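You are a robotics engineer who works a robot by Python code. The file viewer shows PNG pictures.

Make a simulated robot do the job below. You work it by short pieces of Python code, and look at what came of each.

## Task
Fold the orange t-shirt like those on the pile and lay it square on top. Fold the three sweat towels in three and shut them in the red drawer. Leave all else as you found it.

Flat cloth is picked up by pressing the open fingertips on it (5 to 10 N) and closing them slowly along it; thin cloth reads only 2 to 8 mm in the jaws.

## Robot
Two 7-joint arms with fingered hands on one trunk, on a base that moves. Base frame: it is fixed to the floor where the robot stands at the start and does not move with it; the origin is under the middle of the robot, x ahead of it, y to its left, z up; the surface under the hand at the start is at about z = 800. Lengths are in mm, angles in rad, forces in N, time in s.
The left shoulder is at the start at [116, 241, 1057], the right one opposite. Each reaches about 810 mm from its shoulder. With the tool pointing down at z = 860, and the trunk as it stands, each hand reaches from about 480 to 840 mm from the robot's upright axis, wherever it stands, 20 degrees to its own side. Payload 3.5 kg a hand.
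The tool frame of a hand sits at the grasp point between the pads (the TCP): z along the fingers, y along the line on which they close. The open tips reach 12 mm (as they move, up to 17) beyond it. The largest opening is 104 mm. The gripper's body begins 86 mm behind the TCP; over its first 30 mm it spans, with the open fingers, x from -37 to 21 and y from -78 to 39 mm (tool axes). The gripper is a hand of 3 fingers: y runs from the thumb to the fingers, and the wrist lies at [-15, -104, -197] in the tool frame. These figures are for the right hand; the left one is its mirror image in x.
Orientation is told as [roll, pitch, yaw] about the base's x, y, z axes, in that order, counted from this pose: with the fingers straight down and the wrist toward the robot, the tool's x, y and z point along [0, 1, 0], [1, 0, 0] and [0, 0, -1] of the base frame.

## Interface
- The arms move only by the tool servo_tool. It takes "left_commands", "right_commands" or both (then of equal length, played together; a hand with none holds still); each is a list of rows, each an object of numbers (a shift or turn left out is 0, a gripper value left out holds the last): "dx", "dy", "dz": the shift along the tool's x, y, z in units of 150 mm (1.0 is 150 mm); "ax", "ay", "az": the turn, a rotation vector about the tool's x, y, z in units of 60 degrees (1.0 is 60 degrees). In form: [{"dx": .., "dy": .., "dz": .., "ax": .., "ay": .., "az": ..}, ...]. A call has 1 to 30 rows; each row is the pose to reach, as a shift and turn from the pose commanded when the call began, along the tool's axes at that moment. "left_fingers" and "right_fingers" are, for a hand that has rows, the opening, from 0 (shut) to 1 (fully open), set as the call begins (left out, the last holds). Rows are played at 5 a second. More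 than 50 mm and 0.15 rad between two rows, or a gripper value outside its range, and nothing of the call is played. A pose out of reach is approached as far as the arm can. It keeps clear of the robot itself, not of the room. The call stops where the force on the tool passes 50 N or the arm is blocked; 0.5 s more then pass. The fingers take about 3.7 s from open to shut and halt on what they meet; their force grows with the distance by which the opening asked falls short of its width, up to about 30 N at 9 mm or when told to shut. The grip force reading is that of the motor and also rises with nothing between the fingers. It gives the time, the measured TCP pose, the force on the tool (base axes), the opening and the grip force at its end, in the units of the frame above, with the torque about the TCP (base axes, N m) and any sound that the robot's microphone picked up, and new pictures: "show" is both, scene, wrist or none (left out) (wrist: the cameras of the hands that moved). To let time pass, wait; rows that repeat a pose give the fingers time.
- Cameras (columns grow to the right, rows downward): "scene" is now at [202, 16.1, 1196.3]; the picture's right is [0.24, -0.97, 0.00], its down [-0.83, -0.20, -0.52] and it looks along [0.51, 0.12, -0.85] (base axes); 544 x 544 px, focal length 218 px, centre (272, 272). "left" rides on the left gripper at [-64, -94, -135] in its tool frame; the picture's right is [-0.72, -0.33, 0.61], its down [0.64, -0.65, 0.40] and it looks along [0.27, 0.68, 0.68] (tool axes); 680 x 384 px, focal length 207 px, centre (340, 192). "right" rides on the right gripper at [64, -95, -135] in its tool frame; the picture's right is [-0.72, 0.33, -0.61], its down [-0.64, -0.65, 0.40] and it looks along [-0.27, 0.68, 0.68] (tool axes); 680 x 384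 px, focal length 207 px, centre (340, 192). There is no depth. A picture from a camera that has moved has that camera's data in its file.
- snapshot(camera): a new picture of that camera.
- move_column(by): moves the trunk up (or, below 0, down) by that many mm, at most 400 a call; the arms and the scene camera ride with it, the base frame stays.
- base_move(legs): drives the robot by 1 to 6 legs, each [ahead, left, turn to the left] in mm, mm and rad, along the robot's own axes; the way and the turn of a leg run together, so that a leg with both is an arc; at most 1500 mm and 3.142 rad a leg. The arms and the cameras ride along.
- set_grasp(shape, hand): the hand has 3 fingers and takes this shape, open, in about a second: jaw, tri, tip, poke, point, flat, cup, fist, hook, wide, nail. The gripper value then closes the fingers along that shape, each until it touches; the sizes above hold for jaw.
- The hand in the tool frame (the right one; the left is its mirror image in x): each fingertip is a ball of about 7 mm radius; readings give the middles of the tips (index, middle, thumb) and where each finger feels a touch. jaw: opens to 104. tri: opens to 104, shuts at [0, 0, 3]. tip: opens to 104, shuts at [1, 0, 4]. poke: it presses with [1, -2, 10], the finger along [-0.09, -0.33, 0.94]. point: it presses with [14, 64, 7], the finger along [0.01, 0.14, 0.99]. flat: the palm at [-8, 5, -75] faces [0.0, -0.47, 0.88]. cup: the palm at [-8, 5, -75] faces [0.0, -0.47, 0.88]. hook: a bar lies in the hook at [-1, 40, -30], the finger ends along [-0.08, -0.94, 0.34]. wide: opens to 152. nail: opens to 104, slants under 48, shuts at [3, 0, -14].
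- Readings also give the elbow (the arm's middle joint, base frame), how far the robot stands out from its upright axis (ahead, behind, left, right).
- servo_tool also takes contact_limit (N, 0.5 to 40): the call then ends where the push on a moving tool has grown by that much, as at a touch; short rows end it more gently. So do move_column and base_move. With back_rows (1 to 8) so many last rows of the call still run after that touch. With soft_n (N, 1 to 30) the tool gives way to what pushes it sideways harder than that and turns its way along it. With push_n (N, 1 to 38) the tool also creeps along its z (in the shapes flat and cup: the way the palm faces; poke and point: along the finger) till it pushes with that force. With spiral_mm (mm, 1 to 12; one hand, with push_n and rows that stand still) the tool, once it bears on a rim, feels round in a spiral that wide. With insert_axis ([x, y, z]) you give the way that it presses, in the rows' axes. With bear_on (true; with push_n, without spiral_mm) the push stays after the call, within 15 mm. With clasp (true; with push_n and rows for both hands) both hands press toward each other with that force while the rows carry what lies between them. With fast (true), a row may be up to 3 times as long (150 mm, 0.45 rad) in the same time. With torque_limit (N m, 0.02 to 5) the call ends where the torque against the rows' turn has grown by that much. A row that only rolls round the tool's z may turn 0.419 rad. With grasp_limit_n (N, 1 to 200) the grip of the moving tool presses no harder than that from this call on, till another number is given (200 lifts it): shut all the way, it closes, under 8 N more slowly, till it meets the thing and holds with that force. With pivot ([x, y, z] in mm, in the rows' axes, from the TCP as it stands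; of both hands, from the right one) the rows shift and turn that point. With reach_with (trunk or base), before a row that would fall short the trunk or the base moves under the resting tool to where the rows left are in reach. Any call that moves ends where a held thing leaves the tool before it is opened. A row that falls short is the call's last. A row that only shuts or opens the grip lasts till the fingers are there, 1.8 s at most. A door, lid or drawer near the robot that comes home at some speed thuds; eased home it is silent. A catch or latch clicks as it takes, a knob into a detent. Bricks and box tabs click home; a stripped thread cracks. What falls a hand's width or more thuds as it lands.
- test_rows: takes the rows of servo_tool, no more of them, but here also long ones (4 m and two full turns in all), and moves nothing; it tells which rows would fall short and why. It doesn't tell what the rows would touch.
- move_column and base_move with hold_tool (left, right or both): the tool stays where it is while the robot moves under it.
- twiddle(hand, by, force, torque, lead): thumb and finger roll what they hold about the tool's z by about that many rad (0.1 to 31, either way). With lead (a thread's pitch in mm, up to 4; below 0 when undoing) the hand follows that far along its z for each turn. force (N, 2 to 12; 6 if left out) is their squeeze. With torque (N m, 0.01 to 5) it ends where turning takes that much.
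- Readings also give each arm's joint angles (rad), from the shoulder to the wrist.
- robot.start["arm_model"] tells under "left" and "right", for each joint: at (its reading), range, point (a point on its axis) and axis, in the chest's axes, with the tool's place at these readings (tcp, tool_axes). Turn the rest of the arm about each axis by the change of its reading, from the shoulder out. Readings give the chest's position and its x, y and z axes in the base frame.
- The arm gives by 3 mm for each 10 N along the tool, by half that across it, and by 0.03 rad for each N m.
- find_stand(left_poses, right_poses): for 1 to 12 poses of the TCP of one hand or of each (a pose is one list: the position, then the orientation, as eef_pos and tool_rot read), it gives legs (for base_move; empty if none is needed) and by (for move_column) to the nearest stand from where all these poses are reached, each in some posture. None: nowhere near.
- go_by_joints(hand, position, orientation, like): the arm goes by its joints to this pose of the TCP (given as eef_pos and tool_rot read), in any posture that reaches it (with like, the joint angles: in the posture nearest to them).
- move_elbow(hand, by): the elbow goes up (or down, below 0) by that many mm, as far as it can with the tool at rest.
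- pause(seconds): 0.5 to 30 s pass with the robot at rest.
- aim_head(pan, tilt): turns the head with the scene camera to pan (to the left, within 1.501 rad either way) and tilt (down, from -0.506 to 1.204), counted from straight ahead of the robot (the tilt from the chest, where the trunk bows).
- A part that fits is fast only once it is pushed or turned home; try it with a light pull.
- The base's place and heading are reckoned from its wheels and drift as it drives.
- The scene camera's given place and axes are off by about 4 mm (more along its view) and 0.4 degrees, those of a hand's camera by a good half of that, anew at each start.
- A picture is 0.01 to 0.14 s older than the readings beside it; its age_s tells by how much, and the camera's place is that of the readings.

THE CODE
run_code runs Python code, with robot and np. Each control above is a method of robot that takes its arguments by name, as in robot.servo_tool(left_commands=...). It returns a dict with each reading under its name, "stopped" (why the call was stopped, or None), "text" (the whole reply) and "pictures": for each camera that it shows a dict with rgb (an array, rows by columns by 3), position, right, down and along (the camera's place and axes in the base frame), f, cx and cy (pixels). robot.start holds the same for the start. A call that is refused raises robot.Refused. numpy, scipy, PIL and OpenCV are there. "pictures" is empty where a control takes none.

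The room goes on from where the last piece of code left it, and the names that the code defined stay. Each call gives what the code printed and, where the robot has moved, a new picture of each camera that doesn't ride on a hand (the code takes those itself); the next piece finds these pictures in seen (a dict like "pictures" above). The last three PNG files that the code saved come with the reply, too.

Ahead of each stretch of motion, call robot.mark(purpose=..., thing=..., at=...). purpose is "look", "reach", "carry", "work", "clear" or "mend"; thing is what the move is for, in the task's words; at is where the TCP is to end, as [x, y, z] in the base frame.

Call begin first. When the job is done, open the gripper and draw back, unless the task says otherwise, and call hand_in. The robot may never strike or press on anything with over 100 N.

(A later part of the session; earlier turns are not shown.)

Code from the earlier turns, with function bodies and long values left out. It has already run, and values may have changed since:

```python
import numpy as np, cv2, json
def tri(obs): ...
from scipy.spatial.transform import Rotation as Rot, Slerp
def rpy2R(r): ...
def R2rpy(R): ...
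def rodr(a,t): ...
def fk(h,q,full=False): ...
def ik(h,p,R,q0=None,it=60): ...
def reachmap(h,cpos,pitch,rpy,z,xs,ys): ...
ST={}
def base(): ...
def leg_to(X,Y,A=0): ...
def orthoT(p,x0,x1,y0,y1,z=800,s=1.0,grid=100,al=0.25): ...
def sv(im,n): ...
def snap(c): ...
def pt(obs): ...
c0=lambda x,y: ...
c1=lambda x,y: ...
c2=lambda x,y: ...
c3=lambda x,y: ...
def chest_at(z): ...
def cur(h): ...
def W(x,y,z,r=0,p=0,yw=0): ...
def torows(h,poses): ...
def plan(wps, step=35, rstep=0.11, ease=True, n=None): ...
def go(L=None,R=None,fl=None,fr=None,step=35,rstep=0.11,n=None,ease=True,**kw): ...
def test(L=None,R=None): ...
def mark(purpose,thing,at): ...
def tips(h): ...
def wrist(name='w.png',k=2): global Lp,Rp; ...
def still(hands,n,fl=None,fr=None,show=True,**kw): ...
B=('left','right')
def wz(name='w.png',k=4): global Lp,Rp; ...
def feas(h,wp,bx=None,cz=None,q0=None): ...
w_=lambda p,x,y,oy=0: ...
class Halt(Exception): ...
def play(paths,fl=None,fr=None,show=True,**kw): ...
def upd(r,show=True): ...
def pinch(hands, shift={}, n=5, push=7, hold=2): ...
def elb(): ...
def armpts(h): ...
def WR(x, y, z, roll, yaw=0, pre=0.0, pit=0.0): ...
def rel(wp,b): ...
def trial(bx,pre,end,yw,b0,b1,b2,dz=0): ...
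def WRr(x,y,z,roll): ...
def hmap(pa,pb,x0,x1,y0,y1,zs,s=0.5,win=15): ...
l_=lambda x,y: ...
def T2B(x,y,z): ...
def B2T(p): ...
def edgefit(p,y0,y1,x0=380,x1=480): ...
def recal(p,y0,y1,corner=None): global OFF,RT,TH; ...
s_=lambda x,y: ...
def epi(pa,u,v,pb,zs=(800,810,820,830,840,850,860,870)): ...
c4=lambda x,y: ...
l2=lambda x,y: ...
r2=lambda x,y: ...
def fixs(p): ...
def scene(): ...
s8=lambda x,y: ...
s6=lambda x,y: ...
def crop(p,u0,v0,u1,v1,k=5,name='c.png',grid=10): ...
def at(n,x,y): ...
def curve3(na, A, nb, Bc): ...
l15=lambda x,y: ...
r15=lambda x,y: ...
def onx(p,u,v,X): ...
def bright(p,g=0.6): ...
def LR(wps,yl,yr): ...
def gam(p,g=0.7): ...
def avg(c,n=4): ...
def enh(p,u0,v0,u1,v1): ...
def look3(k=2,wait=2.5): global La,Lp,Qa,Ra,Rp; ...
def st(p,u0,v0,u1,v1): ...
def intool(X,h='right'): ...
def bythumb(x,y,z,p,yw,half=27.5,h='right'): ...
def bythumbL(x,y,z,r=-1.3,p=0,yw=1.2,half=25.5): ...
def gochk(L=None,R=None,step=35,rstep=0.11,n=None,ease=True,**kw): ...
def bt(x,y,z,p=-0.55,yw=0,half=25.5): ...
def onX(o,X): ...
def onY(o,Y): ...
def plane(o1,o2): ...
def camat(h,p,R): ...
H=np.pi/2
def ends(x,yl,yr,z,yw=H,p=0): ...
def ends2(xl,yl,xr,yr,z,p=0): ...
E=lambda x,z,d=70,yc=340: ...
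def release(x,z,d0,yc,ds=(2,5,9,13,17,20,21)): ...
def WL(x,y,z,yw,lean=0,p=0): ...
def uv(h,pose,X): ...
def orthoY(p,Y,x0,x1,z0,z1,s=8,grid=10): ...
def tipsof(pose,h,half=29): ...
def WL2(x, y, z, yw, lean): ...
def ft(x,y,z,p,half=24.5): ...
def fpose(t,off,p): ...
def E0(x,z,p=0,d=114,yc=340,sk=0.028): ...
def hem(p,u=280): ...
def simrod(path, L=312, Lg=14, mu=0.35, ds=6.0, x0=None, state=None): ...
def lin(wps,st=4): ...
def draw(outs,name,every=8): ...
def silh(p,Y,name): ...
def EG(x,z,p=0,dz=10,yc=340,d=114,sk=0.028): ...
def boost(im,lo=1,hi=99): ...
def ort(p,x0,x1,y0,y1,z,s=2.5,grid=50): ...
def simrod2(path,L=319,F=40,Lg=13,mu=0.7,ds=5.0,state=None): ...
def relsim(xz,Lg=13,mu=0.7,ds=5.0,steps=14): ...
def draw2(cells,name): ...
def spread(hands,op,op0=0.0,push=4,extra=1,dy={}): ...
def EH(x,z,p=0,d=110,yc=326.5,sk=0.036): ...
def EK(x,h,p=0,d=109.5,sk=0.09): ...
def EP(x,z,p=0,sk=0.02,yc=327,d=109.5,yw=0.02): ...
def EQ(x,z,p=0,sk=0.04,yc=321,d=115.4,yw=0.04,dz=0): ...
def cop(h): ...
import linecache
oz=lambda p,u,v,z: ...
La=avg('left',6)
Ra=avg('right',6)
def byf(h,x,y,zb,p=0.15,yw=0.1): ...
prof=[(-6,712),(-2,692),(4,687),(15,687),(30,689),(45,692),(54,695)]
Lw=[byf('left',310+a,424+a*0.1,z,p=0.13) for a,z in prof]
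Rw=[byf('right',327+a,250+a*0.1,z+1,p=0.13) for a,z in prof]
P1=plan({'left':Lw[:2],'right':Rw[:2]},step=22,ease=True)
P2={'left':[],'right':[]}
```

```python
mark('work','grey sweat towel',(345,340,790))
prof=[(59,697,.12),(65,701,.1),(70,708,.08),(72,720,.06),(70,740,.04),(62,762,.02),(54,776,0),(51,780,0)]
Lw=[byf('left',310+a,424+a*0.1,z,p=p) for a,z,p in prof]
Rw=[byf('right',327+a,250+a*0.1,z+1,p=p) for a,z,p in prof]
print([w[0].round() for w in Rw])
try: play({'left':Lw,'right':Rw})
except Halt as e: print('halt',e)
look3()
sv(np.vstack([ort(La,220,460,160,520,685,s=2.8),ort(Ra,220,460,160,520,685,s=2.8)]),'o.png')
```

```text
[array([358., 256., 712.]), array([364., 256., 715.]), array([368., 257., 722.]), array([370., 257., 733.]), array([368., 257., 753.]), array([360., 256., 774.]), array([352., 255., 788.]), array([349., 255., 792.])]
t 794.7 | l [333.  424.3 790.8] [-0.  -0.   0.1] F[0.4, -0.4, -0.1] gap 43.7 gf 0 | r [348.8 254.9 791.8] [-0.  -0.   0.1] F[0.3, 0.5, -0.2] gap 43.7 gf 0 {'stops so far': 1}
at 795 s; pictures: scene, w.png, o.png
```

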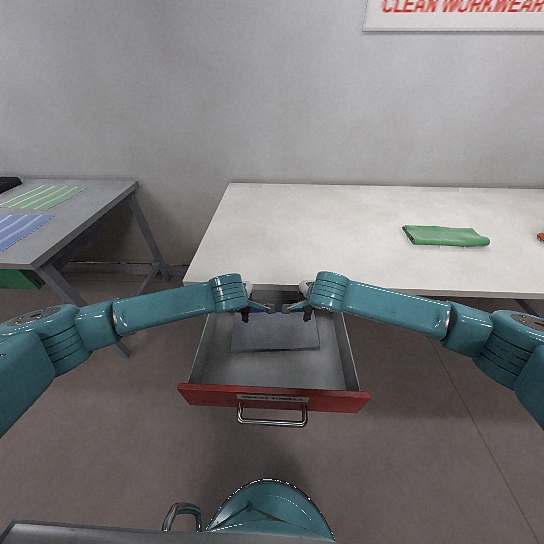

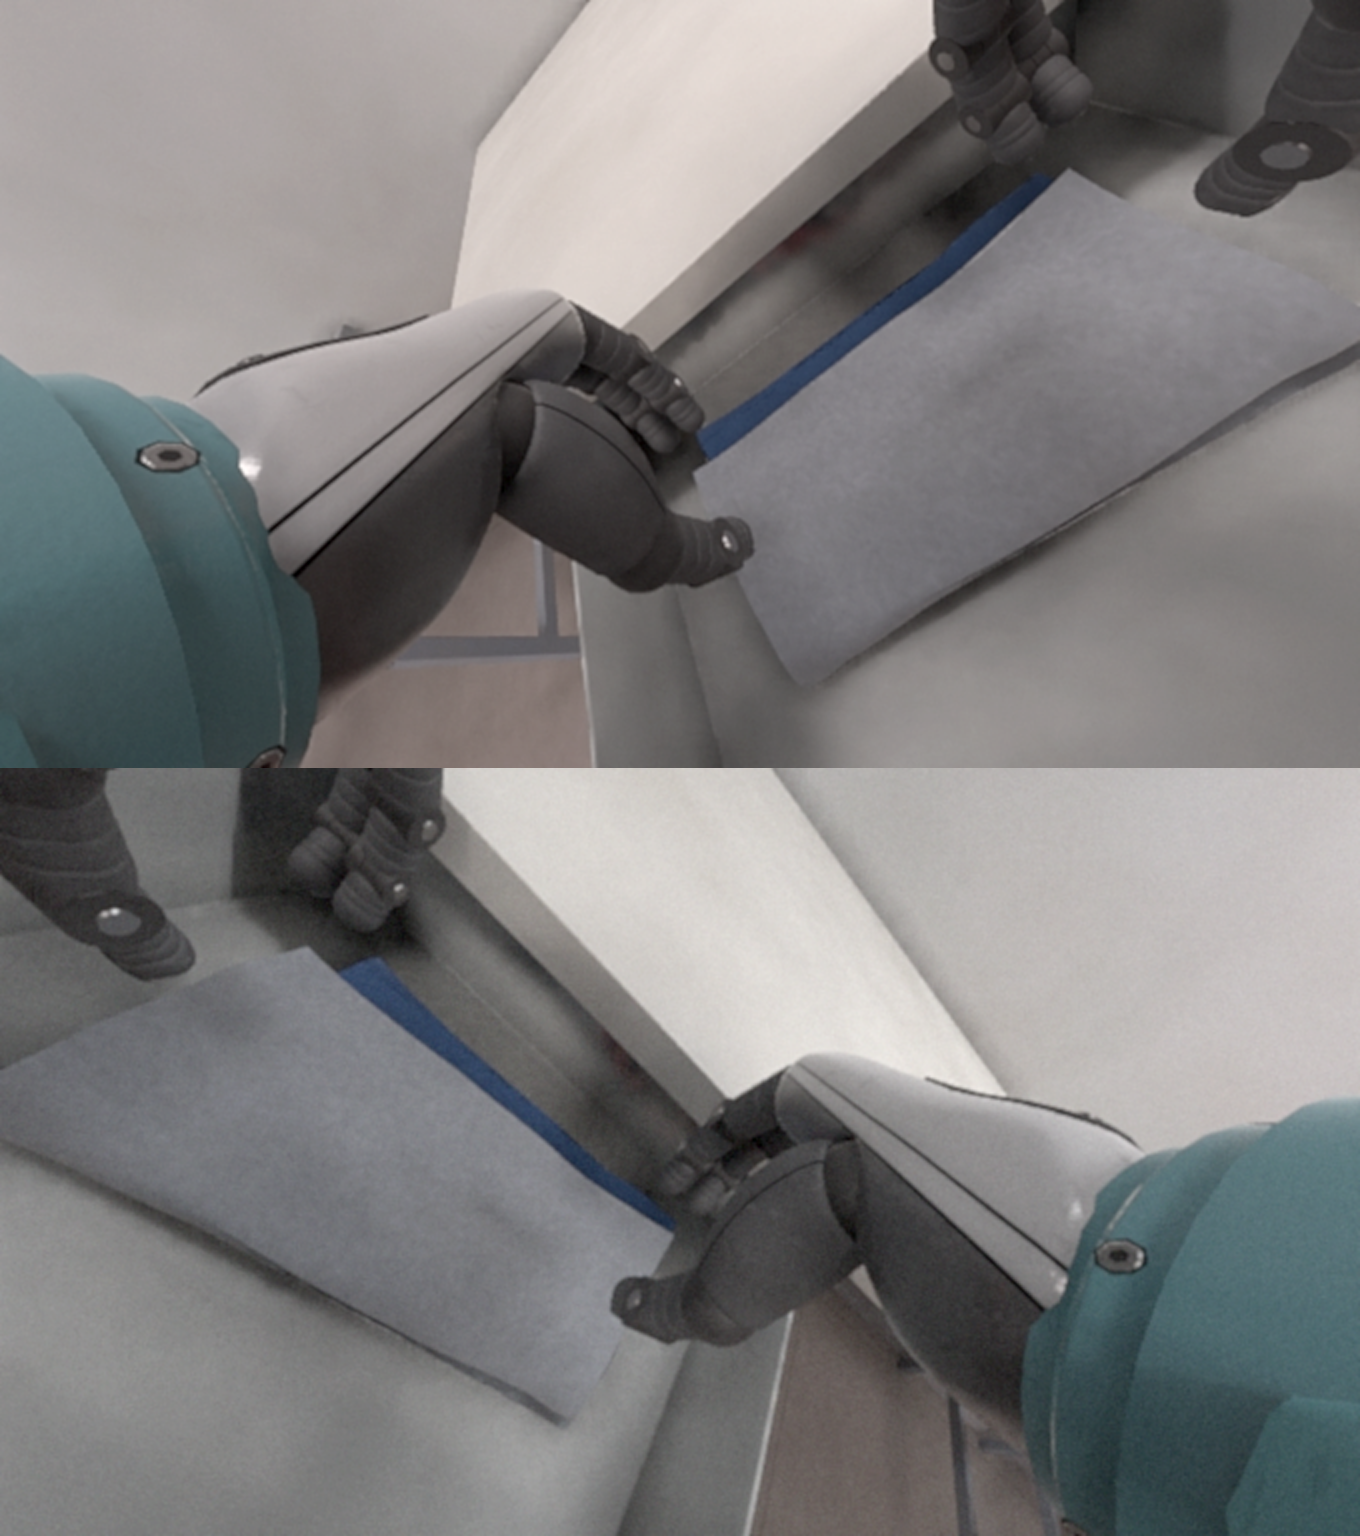

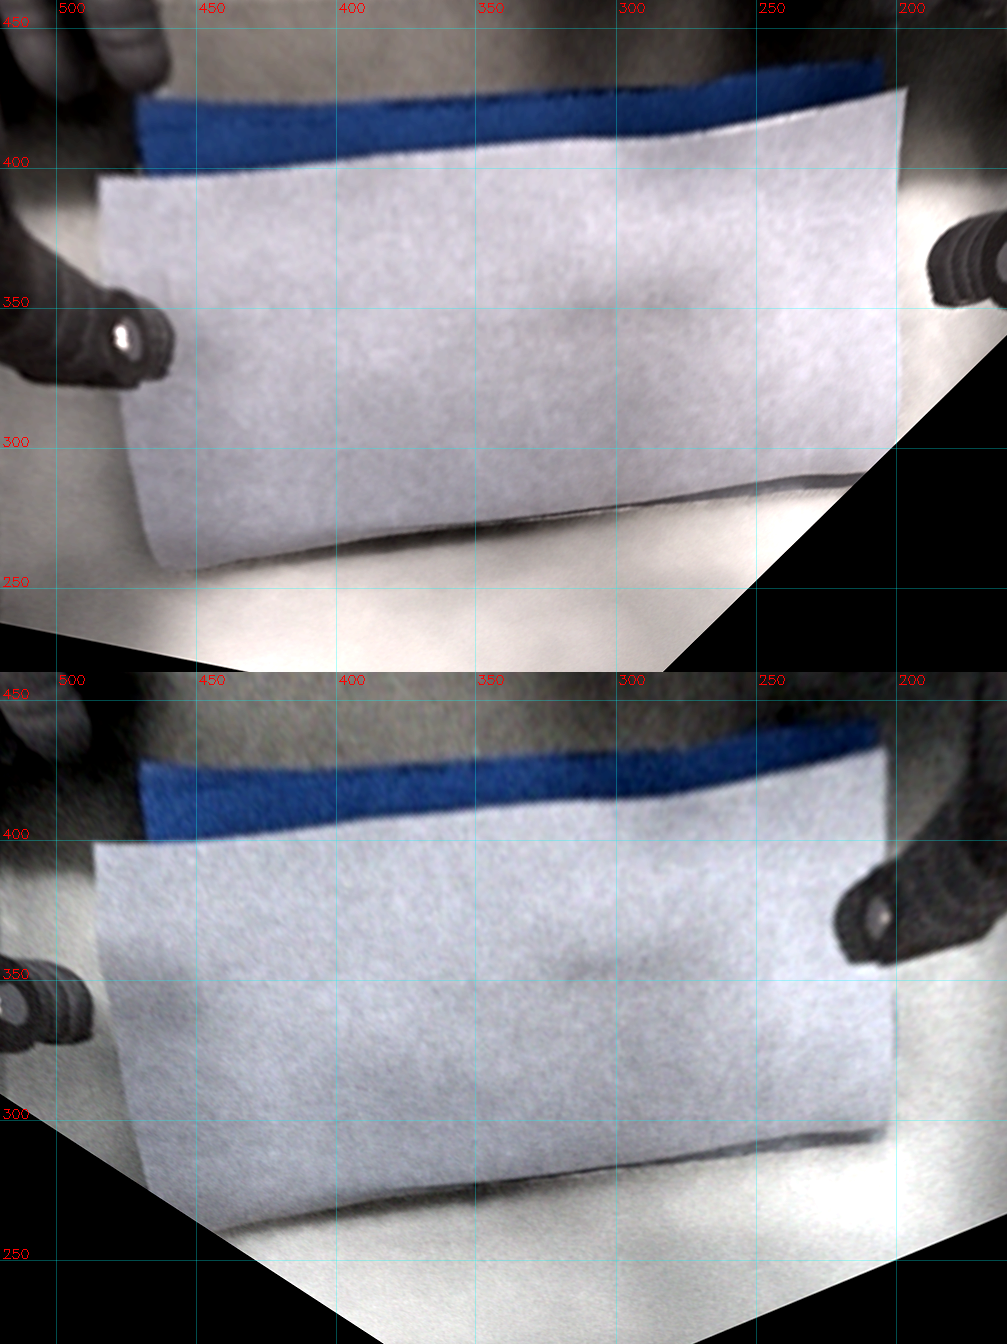

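```python
keys=sorted([k for k in linecache.cache if k.startswith('code')],key=lambda k:int(k[4:]) if k[4:].isdigit() else -1)
print(len(keys),keys[-3:])
idx=[k for k in keys if any('blue' in l for l in linecache.cache[k][2]) and any('mark(' in l for l in linecache.cache[k][2])]
print(idx)
```

```text
339 ['code336', 'code337', 'code338']
['code66', 'code68', 'code71', 'code73', 'code76', 'code80', 'code81', 'code83', 'code84', 'code205', 'code207', 'code208', 'code209', 'code212', 'code213', 'code217', 'code219', 'code338']
at 795 s; pictures: none, as the robot has not moved
```

```python
Qa=avg('scene',6)
sv(orthoT(gam(Qa,0.8),560,900,-800,-100,z=808,s=1.8,grid=50),'o.png')
elb();print(base(),ST['chest position'])
print([k for k in ST if 'stands' in k or 'ahead' in k],[ST[k] for k in ST if 'stands' in k or 'ahead' in k])
```

```text
left elbow [  97.  677. 1004.] [1.19, 0.466, -1.386, 1.709, 0.445, -1.384, 1.342]
right elbow [ 124.  -19. 1022.] [1.274, 0.449, -1.47, 1.642, 0.529, -1.241, 1.239]
[-222.91309622  316.83276259    0.02175264] [-38.0, 353.8, 1152.4]
['stands out'] [[630.0, 240.0, 420.0, 410.0]]
at 795 s; pictures: o.png
```

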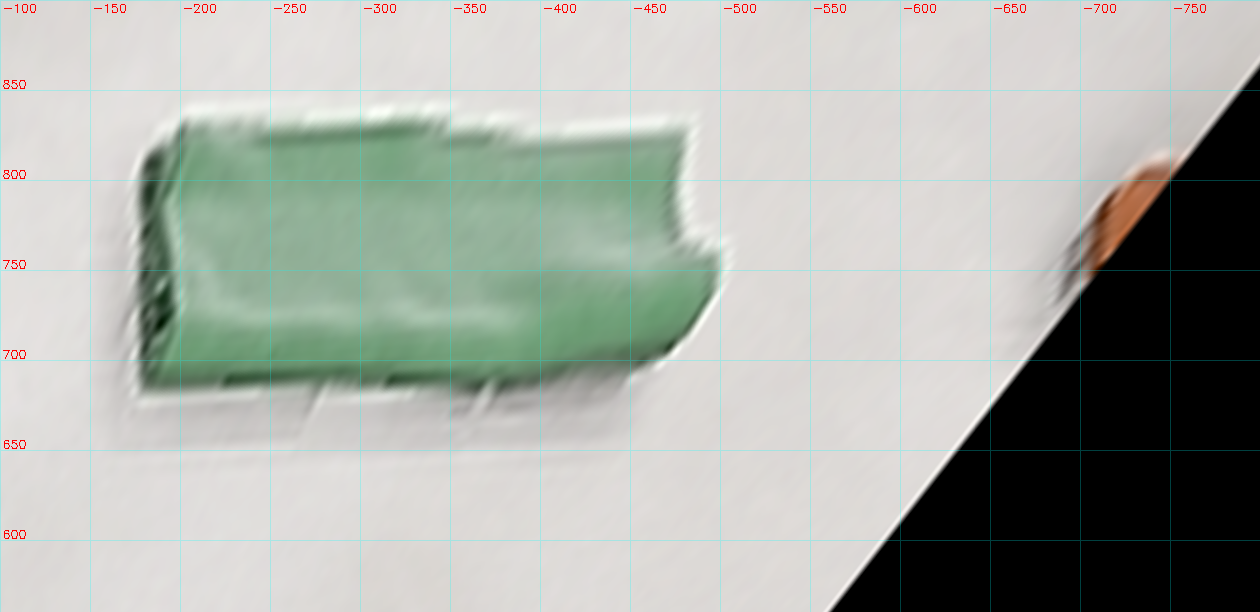

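```python
def elbow_for(h,wps,bx,cz=1152.4):
    bx=np.array(list(bx)+[0]*(3-len(bx)),float);c,pt_=chest_at(cz);C=Rot.from_euler('y',pt_).as_matrix();Rb=Rot.from_euler('z',bx[2]).as_matrix()
    q=ST[h+'_joint angles']
    for p,R in wps:
        pl=C.T@(Rb.T@(p-[bx[0],bx[1],0])-c);Rl=C.T@Rb.T@R
        q,e=ik(h,pl,Rl,q);pp,RR,pts,ax=fk(h,q,True)
        Wd=[(Rb@(C@x+c)+[bx[0],bx[1],0]).round() for x in (pts[3],pts[5])]
        print(h,'err %.0f'%e,'elbow',Wd[0],'wrist',Wd[1],np.round(q,2))
for bx in [(205,-300),(205,-260)]:
    l,r_=ends2(750,-234,750,-422,822)
    l0,r0=ends2(720,-234,720,-422,900)
    elbow_for('left',[l0,l],bx);elbow_for('right',[r0,r_],bx)
bx,by,ba=base()
Lw=[W(325,424,850,0,0,-0.4),W(bx+510,by-10+94,900,0,0,-H+ba)]
Rw=[W(335,250,850,0,0,0.55),W(bx+514,by-10-94,900,0,0,H+ba)]
P=plan({'left':Lw,'right':Rw},42,0.13)
print(len(P['left']));test(P['left'],P['right'])
```

```text
left err 0 elbow [ 552.   82. 1098.] wrist [ 735. -129. 1097.] [ 1.56  0.58 -1.44  1.55  1.81 -1.07 -0.72]
left err 0 elbow [ 556.   53. 1061.] wrist [ 765. -129. 1019.] [ 1.43  0.47 -1.46  1.29  1.81 -1.01 -0.93]
right err 0 elbow [ 531. -718. 1109.] wrist [ 735. -527. 1097.] [ 1.59  0.72 -1.49  1.58  1.91 -1.07 -0.84]
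right err 0 elbow [ 542. -688. 1071.] wrist [ 765. -526. 1019.] [ 1.46  0.6  -1.51  1.32  1.91 -1.01 -1.05]
left err 0 elbow [ 565.   93. 1096.] wrist [ 735. -129. 1097.] [ 1.56  0.47 -1.44  1.51  1.76 -1.05 -0.65]
left err 1 elbow [ 566.   64. 1058.] wrist [ 765. -129. 1019.] [ 1.43  0.37 -1.46  1.24  1.77 -0.99 -0.87]
right err 0 elbow [ 515. -699. 1111.] wrist [ 735. -526. 1097.] [ 1.58  0.81 -1.48  1.58  1.95 -1.11 -0.93]
right err 0 elbow [ 530. -668. 1074.] wrist [ 765. -526. 1019.] [ 1.45  0.68 -1.5   1.32  1.96 -1.05 -1.13]
15
every row is in reach
left fingertips at the last pose, as now bent (base frame): [[389.0, 235.0, 896.0], [405.0, 229.0, 896.0], [415.0, 288.0, 897.0]]
right fingertips at the last pose, as now bent (base frame): [[342.0, 114.0, 896.0], [358.0, 108.0, 896.0], [327.0, 57.0, 897.0]]
at 795 s; pictures: scene
```

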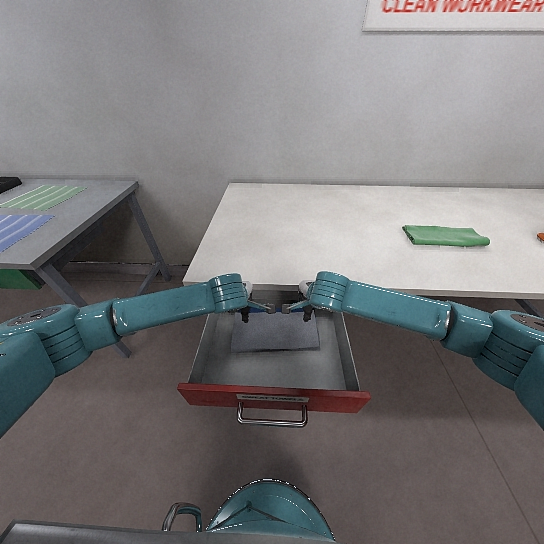

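```python
mark('reach','green sweat towel',(750,-234,822))
play(P)
La=avg('left',4);Ra=avg('right',4);Qa=avg('scene',6)
sv(np.vstack([cv2.resize(gam(q)['rgb'],None,fx=2,fy=2,interpolation=cv2.INTER_CUBIC) for q in (La,Ra)]),'w.png')
sv(ort(Qa,110,500,100,570,675,s=2.2),'o.png')
Qd,Ld,Rd=Qa,La,Ra
```

```text
t 798.1 | l [287.6 400.4 900. ] [-0.    0.   -1.55] F[0.5, -0.3, 0.4] gap 43.7 gf 0 | r [291.7 213.  899.8] [-0.   -0.    1.59] F[0.6, 0.4, -0.2] gap 43.7 gf 0 {'stops so far': 1}
at 798 s; pictures: scene, w.png, o.png
```

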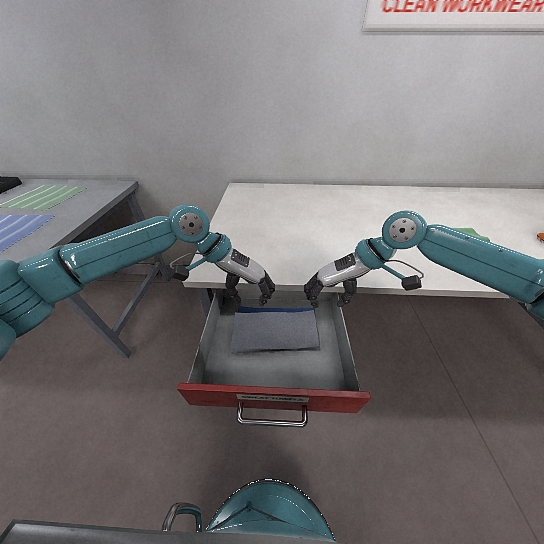

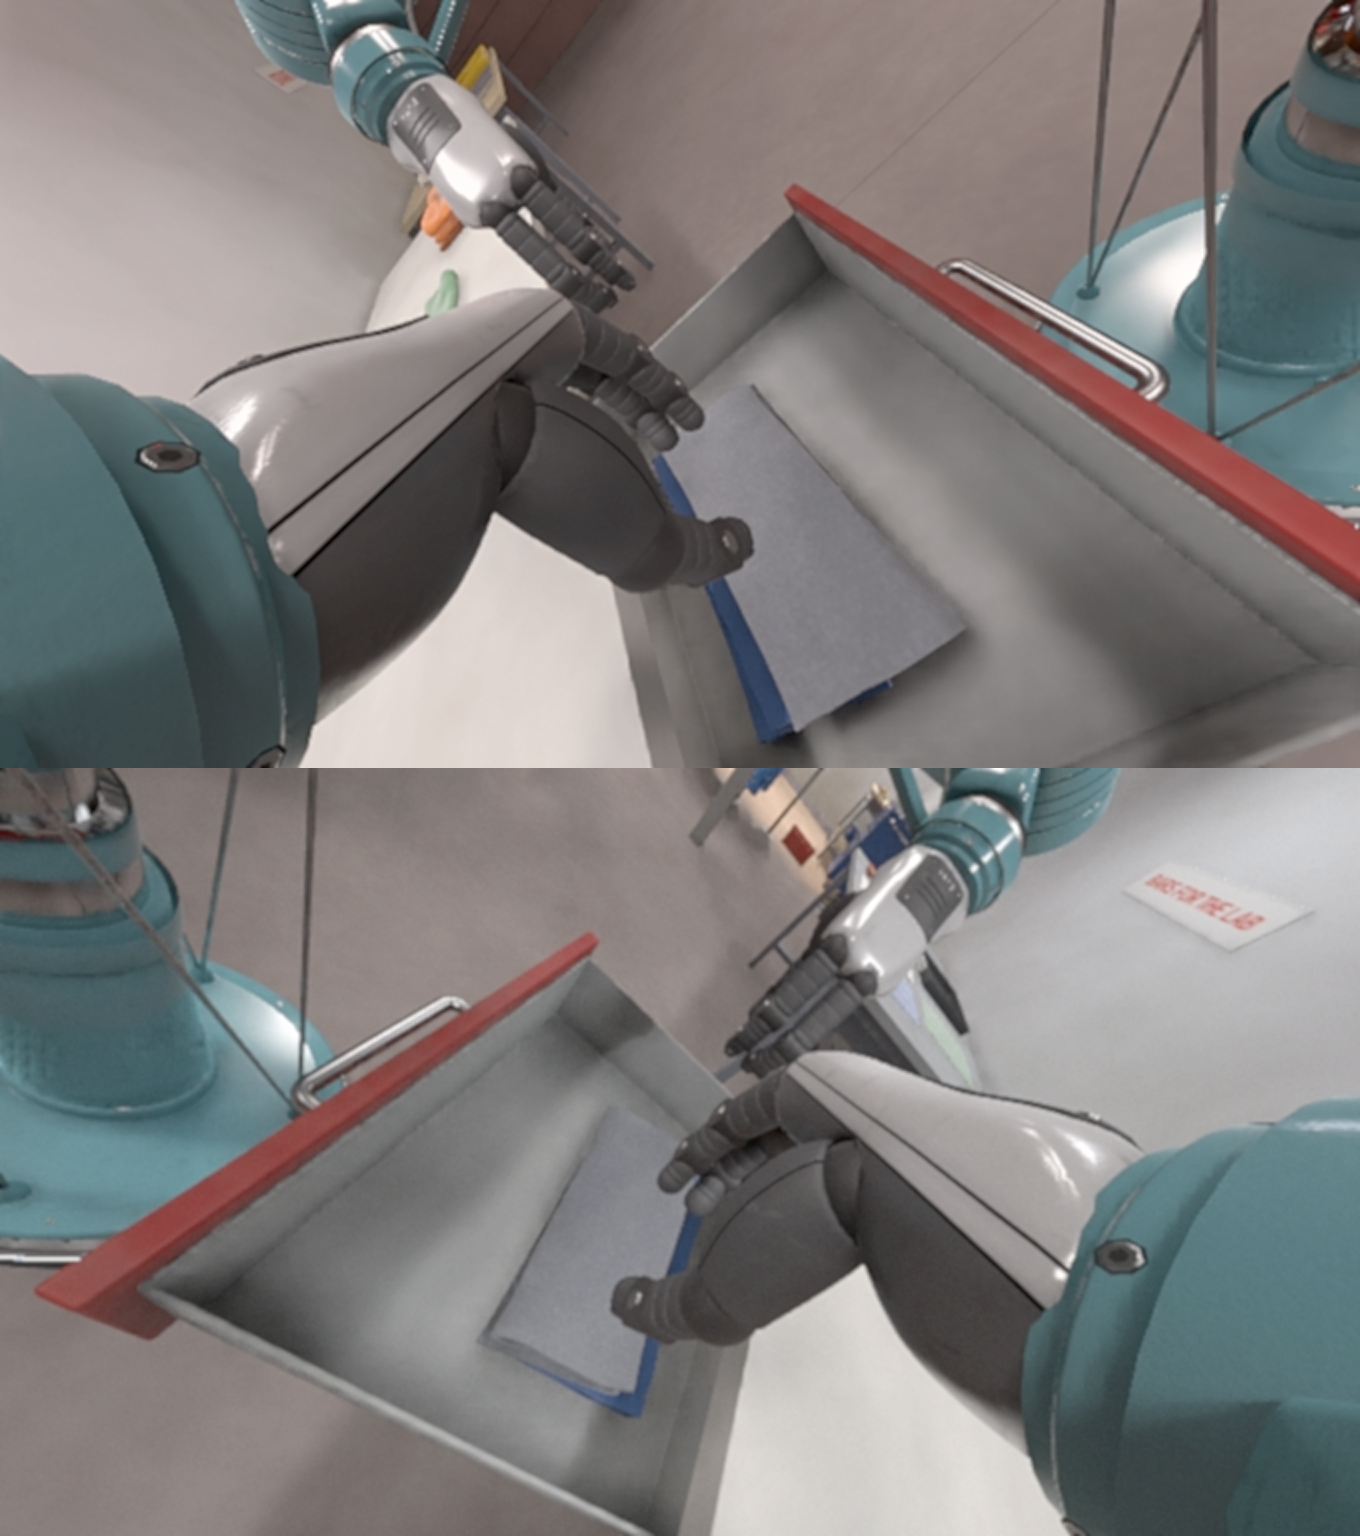

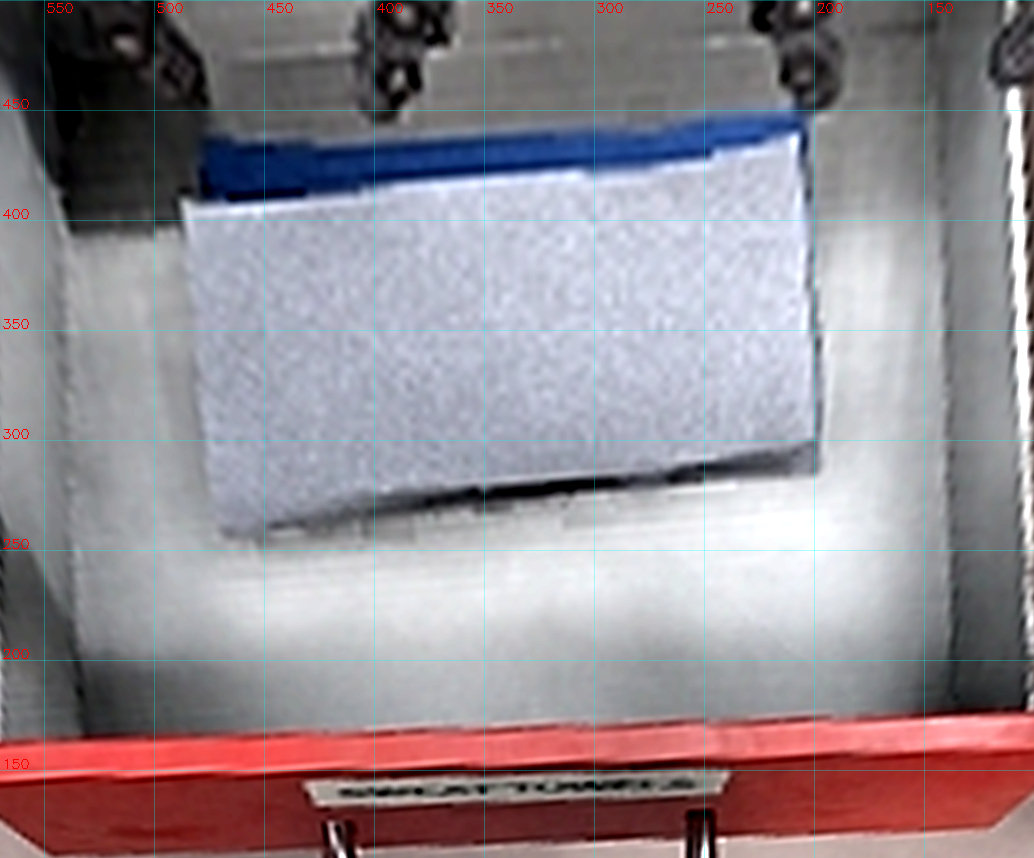

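```python
crop(st(Rd,225,255,345,335),225,255,345,335,k=10,name='c.png')
crop(st(Ld,360,280,500,384),360,280,500,384,k=9,name='d.png')
sv(np.hstack([ort(Ld,90,460,100,570,655,s=1.5),ort(Rd,90,460,100,570,655,s=1.5)]),'o.png')
```

```text
at 798 s; pictures: c.png, d.png, o.png
```

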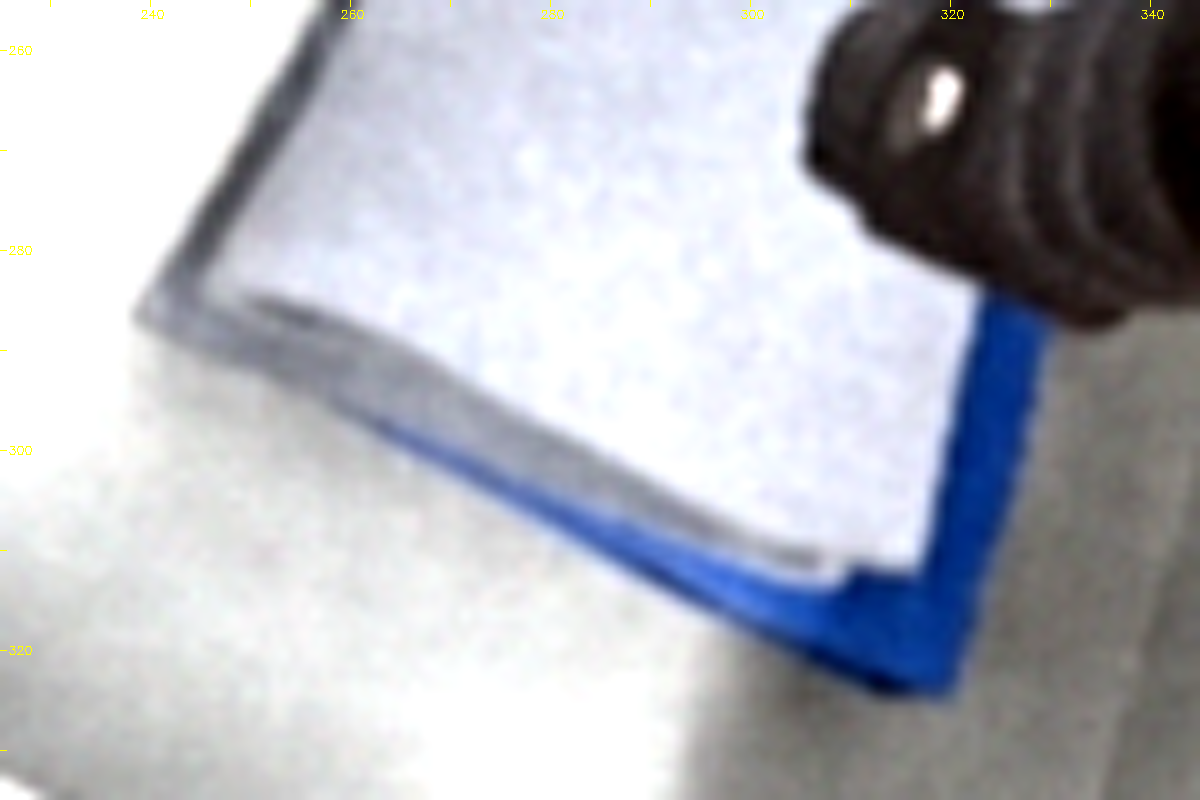

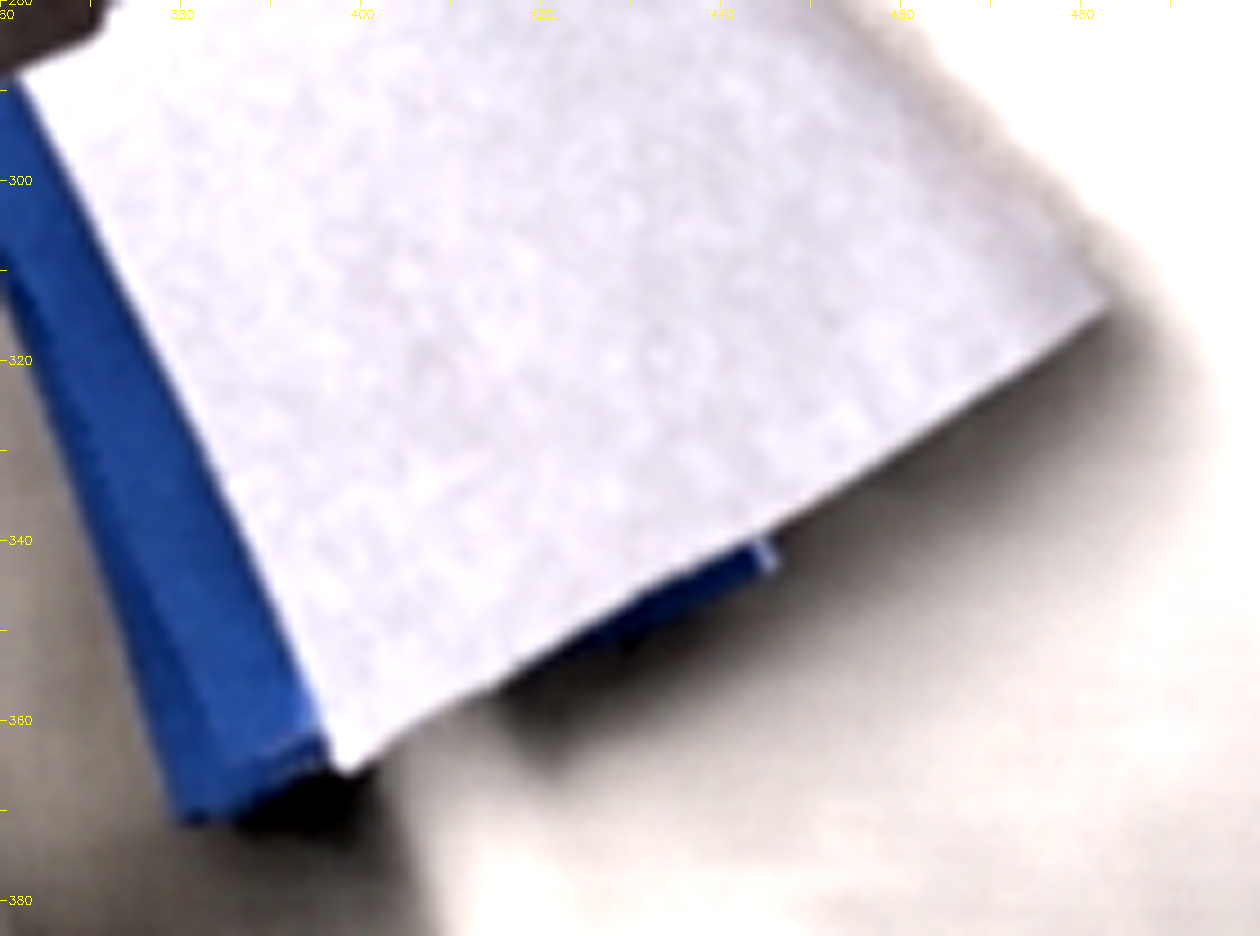

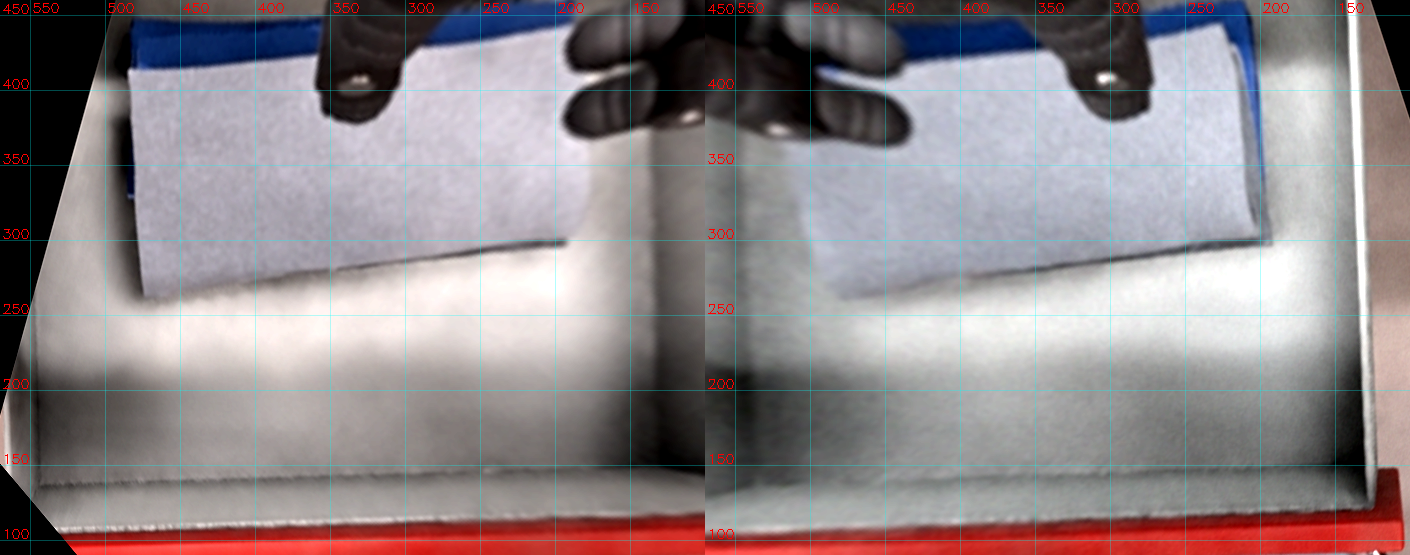

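```python
def legs_via(pts):
    x,y,a=base();out=[]
    for X,Y,A in pts:
        d=np.array([X-x,Y-y]);t=A-a
        d=np.array([[np.cos(a),np.sin(a)],[-np.sin(a),np.cos(a)]])@d
        if abs(t)>1e-4:
            V=np.array([[np.sin(t),-(1-np.cos(t))],[1-np.cos(t),np.sin(t)]])/t;d=np.linalg.solve(V,d)
        out.append([float(d[0]),float(d[1]),float(t)]);x,y,a=X,Y,A
    return out
lg=legs_via([(-50,-110,0.01),(205,-318,0.0)]);print(lg)
upd(robot.base_move(legs=lg))
print(base(),ST['chest position']);elb()
look3(wait=0.3)
```

```text
[[166.11601144829072, -429.52655099048906, -0.011752641785009907], [253.9578749964586, -209.27326666377735, -0.01]]
t 803.0 | l [ 722.1 -263.5  899.9] [-0.    0.   -1.57] F[0.4, -0.3, 0.3] gap 43.7 gf 0 | r [ 720.4 -451.2  899.4] [-0.   -0.    1.56] F[0.3, 0.3, 0.1] gap 43.7 gf 0 {'stops so far': 1}
[ 213.95817792 -330.60758974   -0.00624736] [117.1, -412.8, 1152.2]
left elbow [ 554.   52. 1078.] [1.45, 0.586, -1.307, 1.58, 1.719, -1.147, -0.686]
right elbow [ 532. -750. 1092.] [1.492, 0.716, -1.375, 1.607, 1.827, -1.119, -0.796]
at 803 s; pictures: scene, w.png
```

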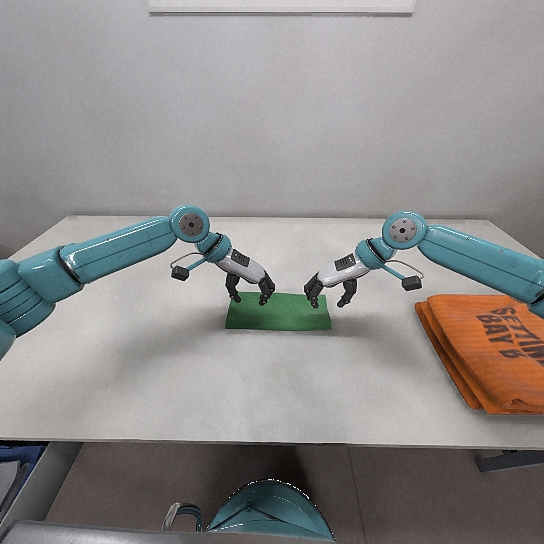

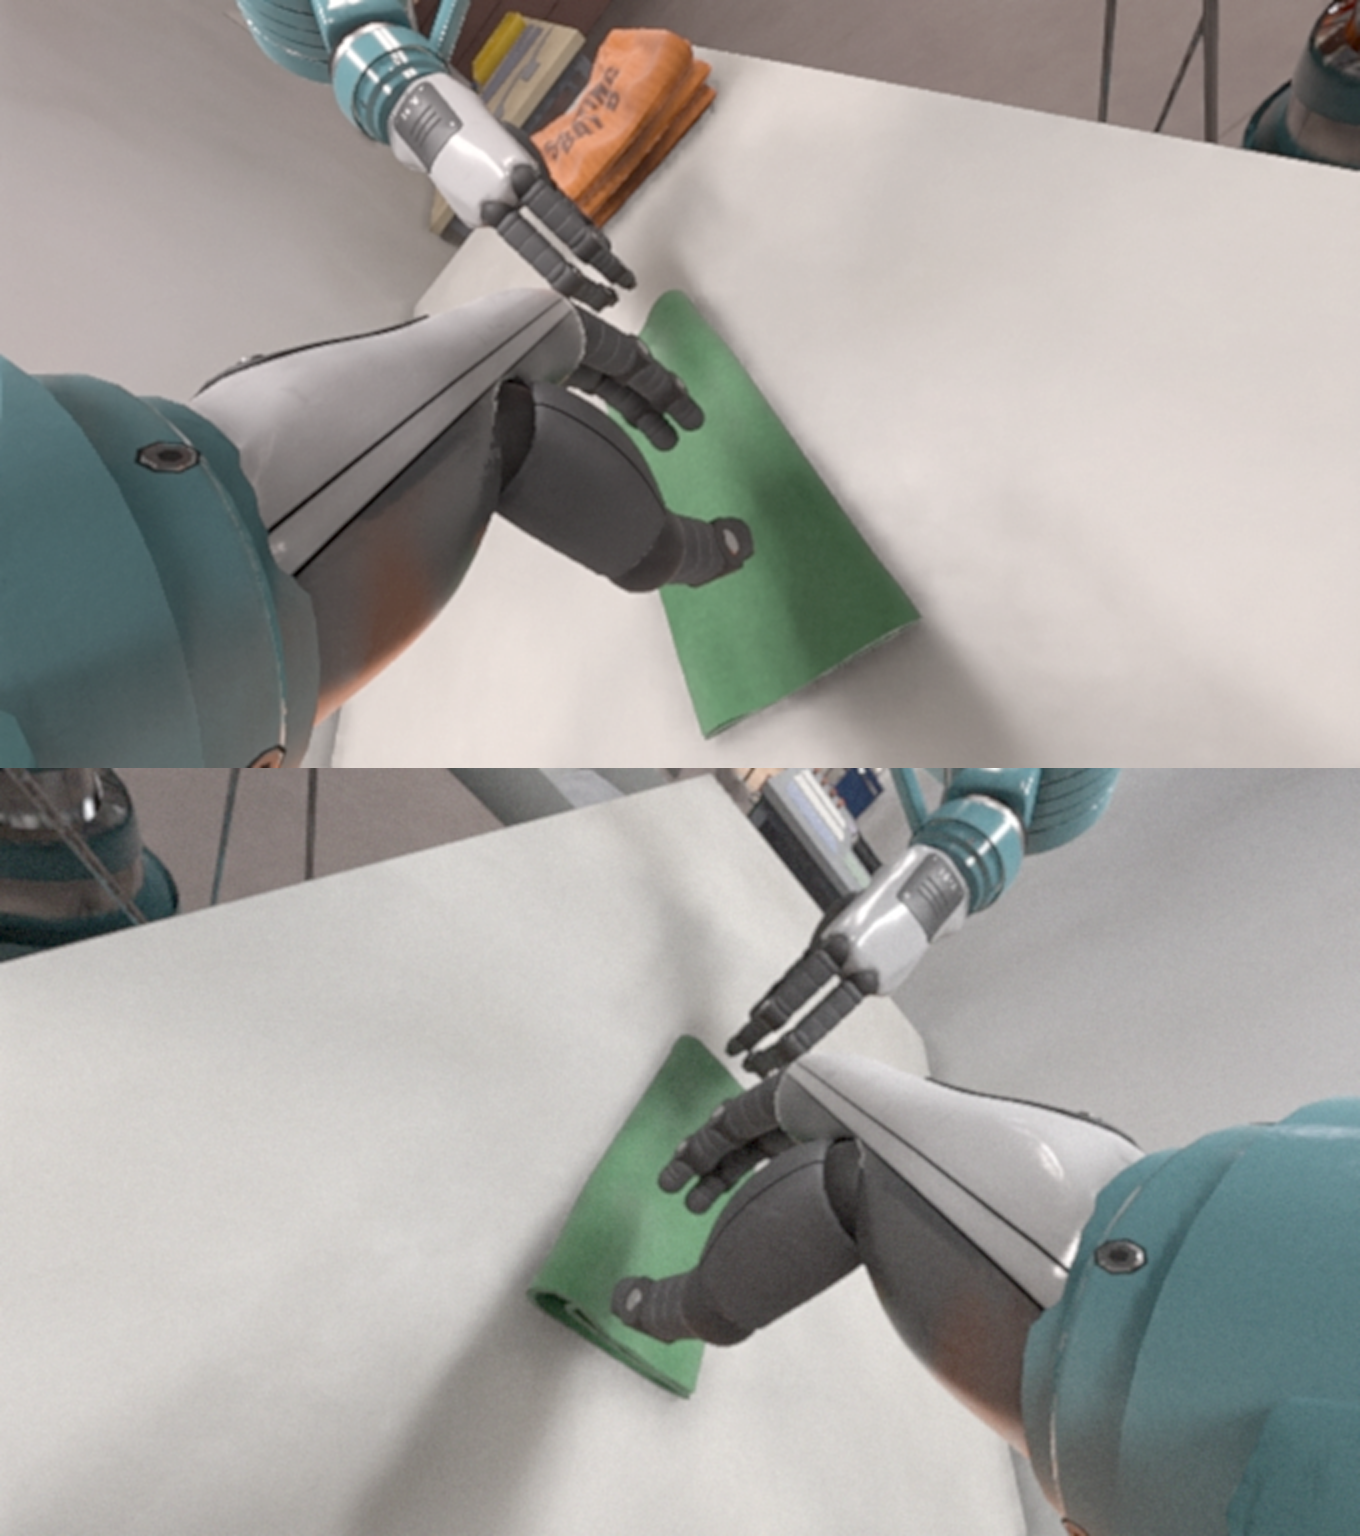

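```python
La=avg('left',6);Ra=avg('right',6);Qa=avg('scene',6)
sv(np.vstack([orthoT(gam(p,0.7),650,850,-530,-150,z=808,s=2.4,grid=20) for p in (Qa,La,Ra)]),'o.png')
crop(gam(Ra,0.6),255,235,365,325,k=11,name='c.png')
crop(gam(La,0.6),340,285,470,380,k=9,name='d.png')
```

```text
at 803 s; pictures: o.png, c.png, d.png
```

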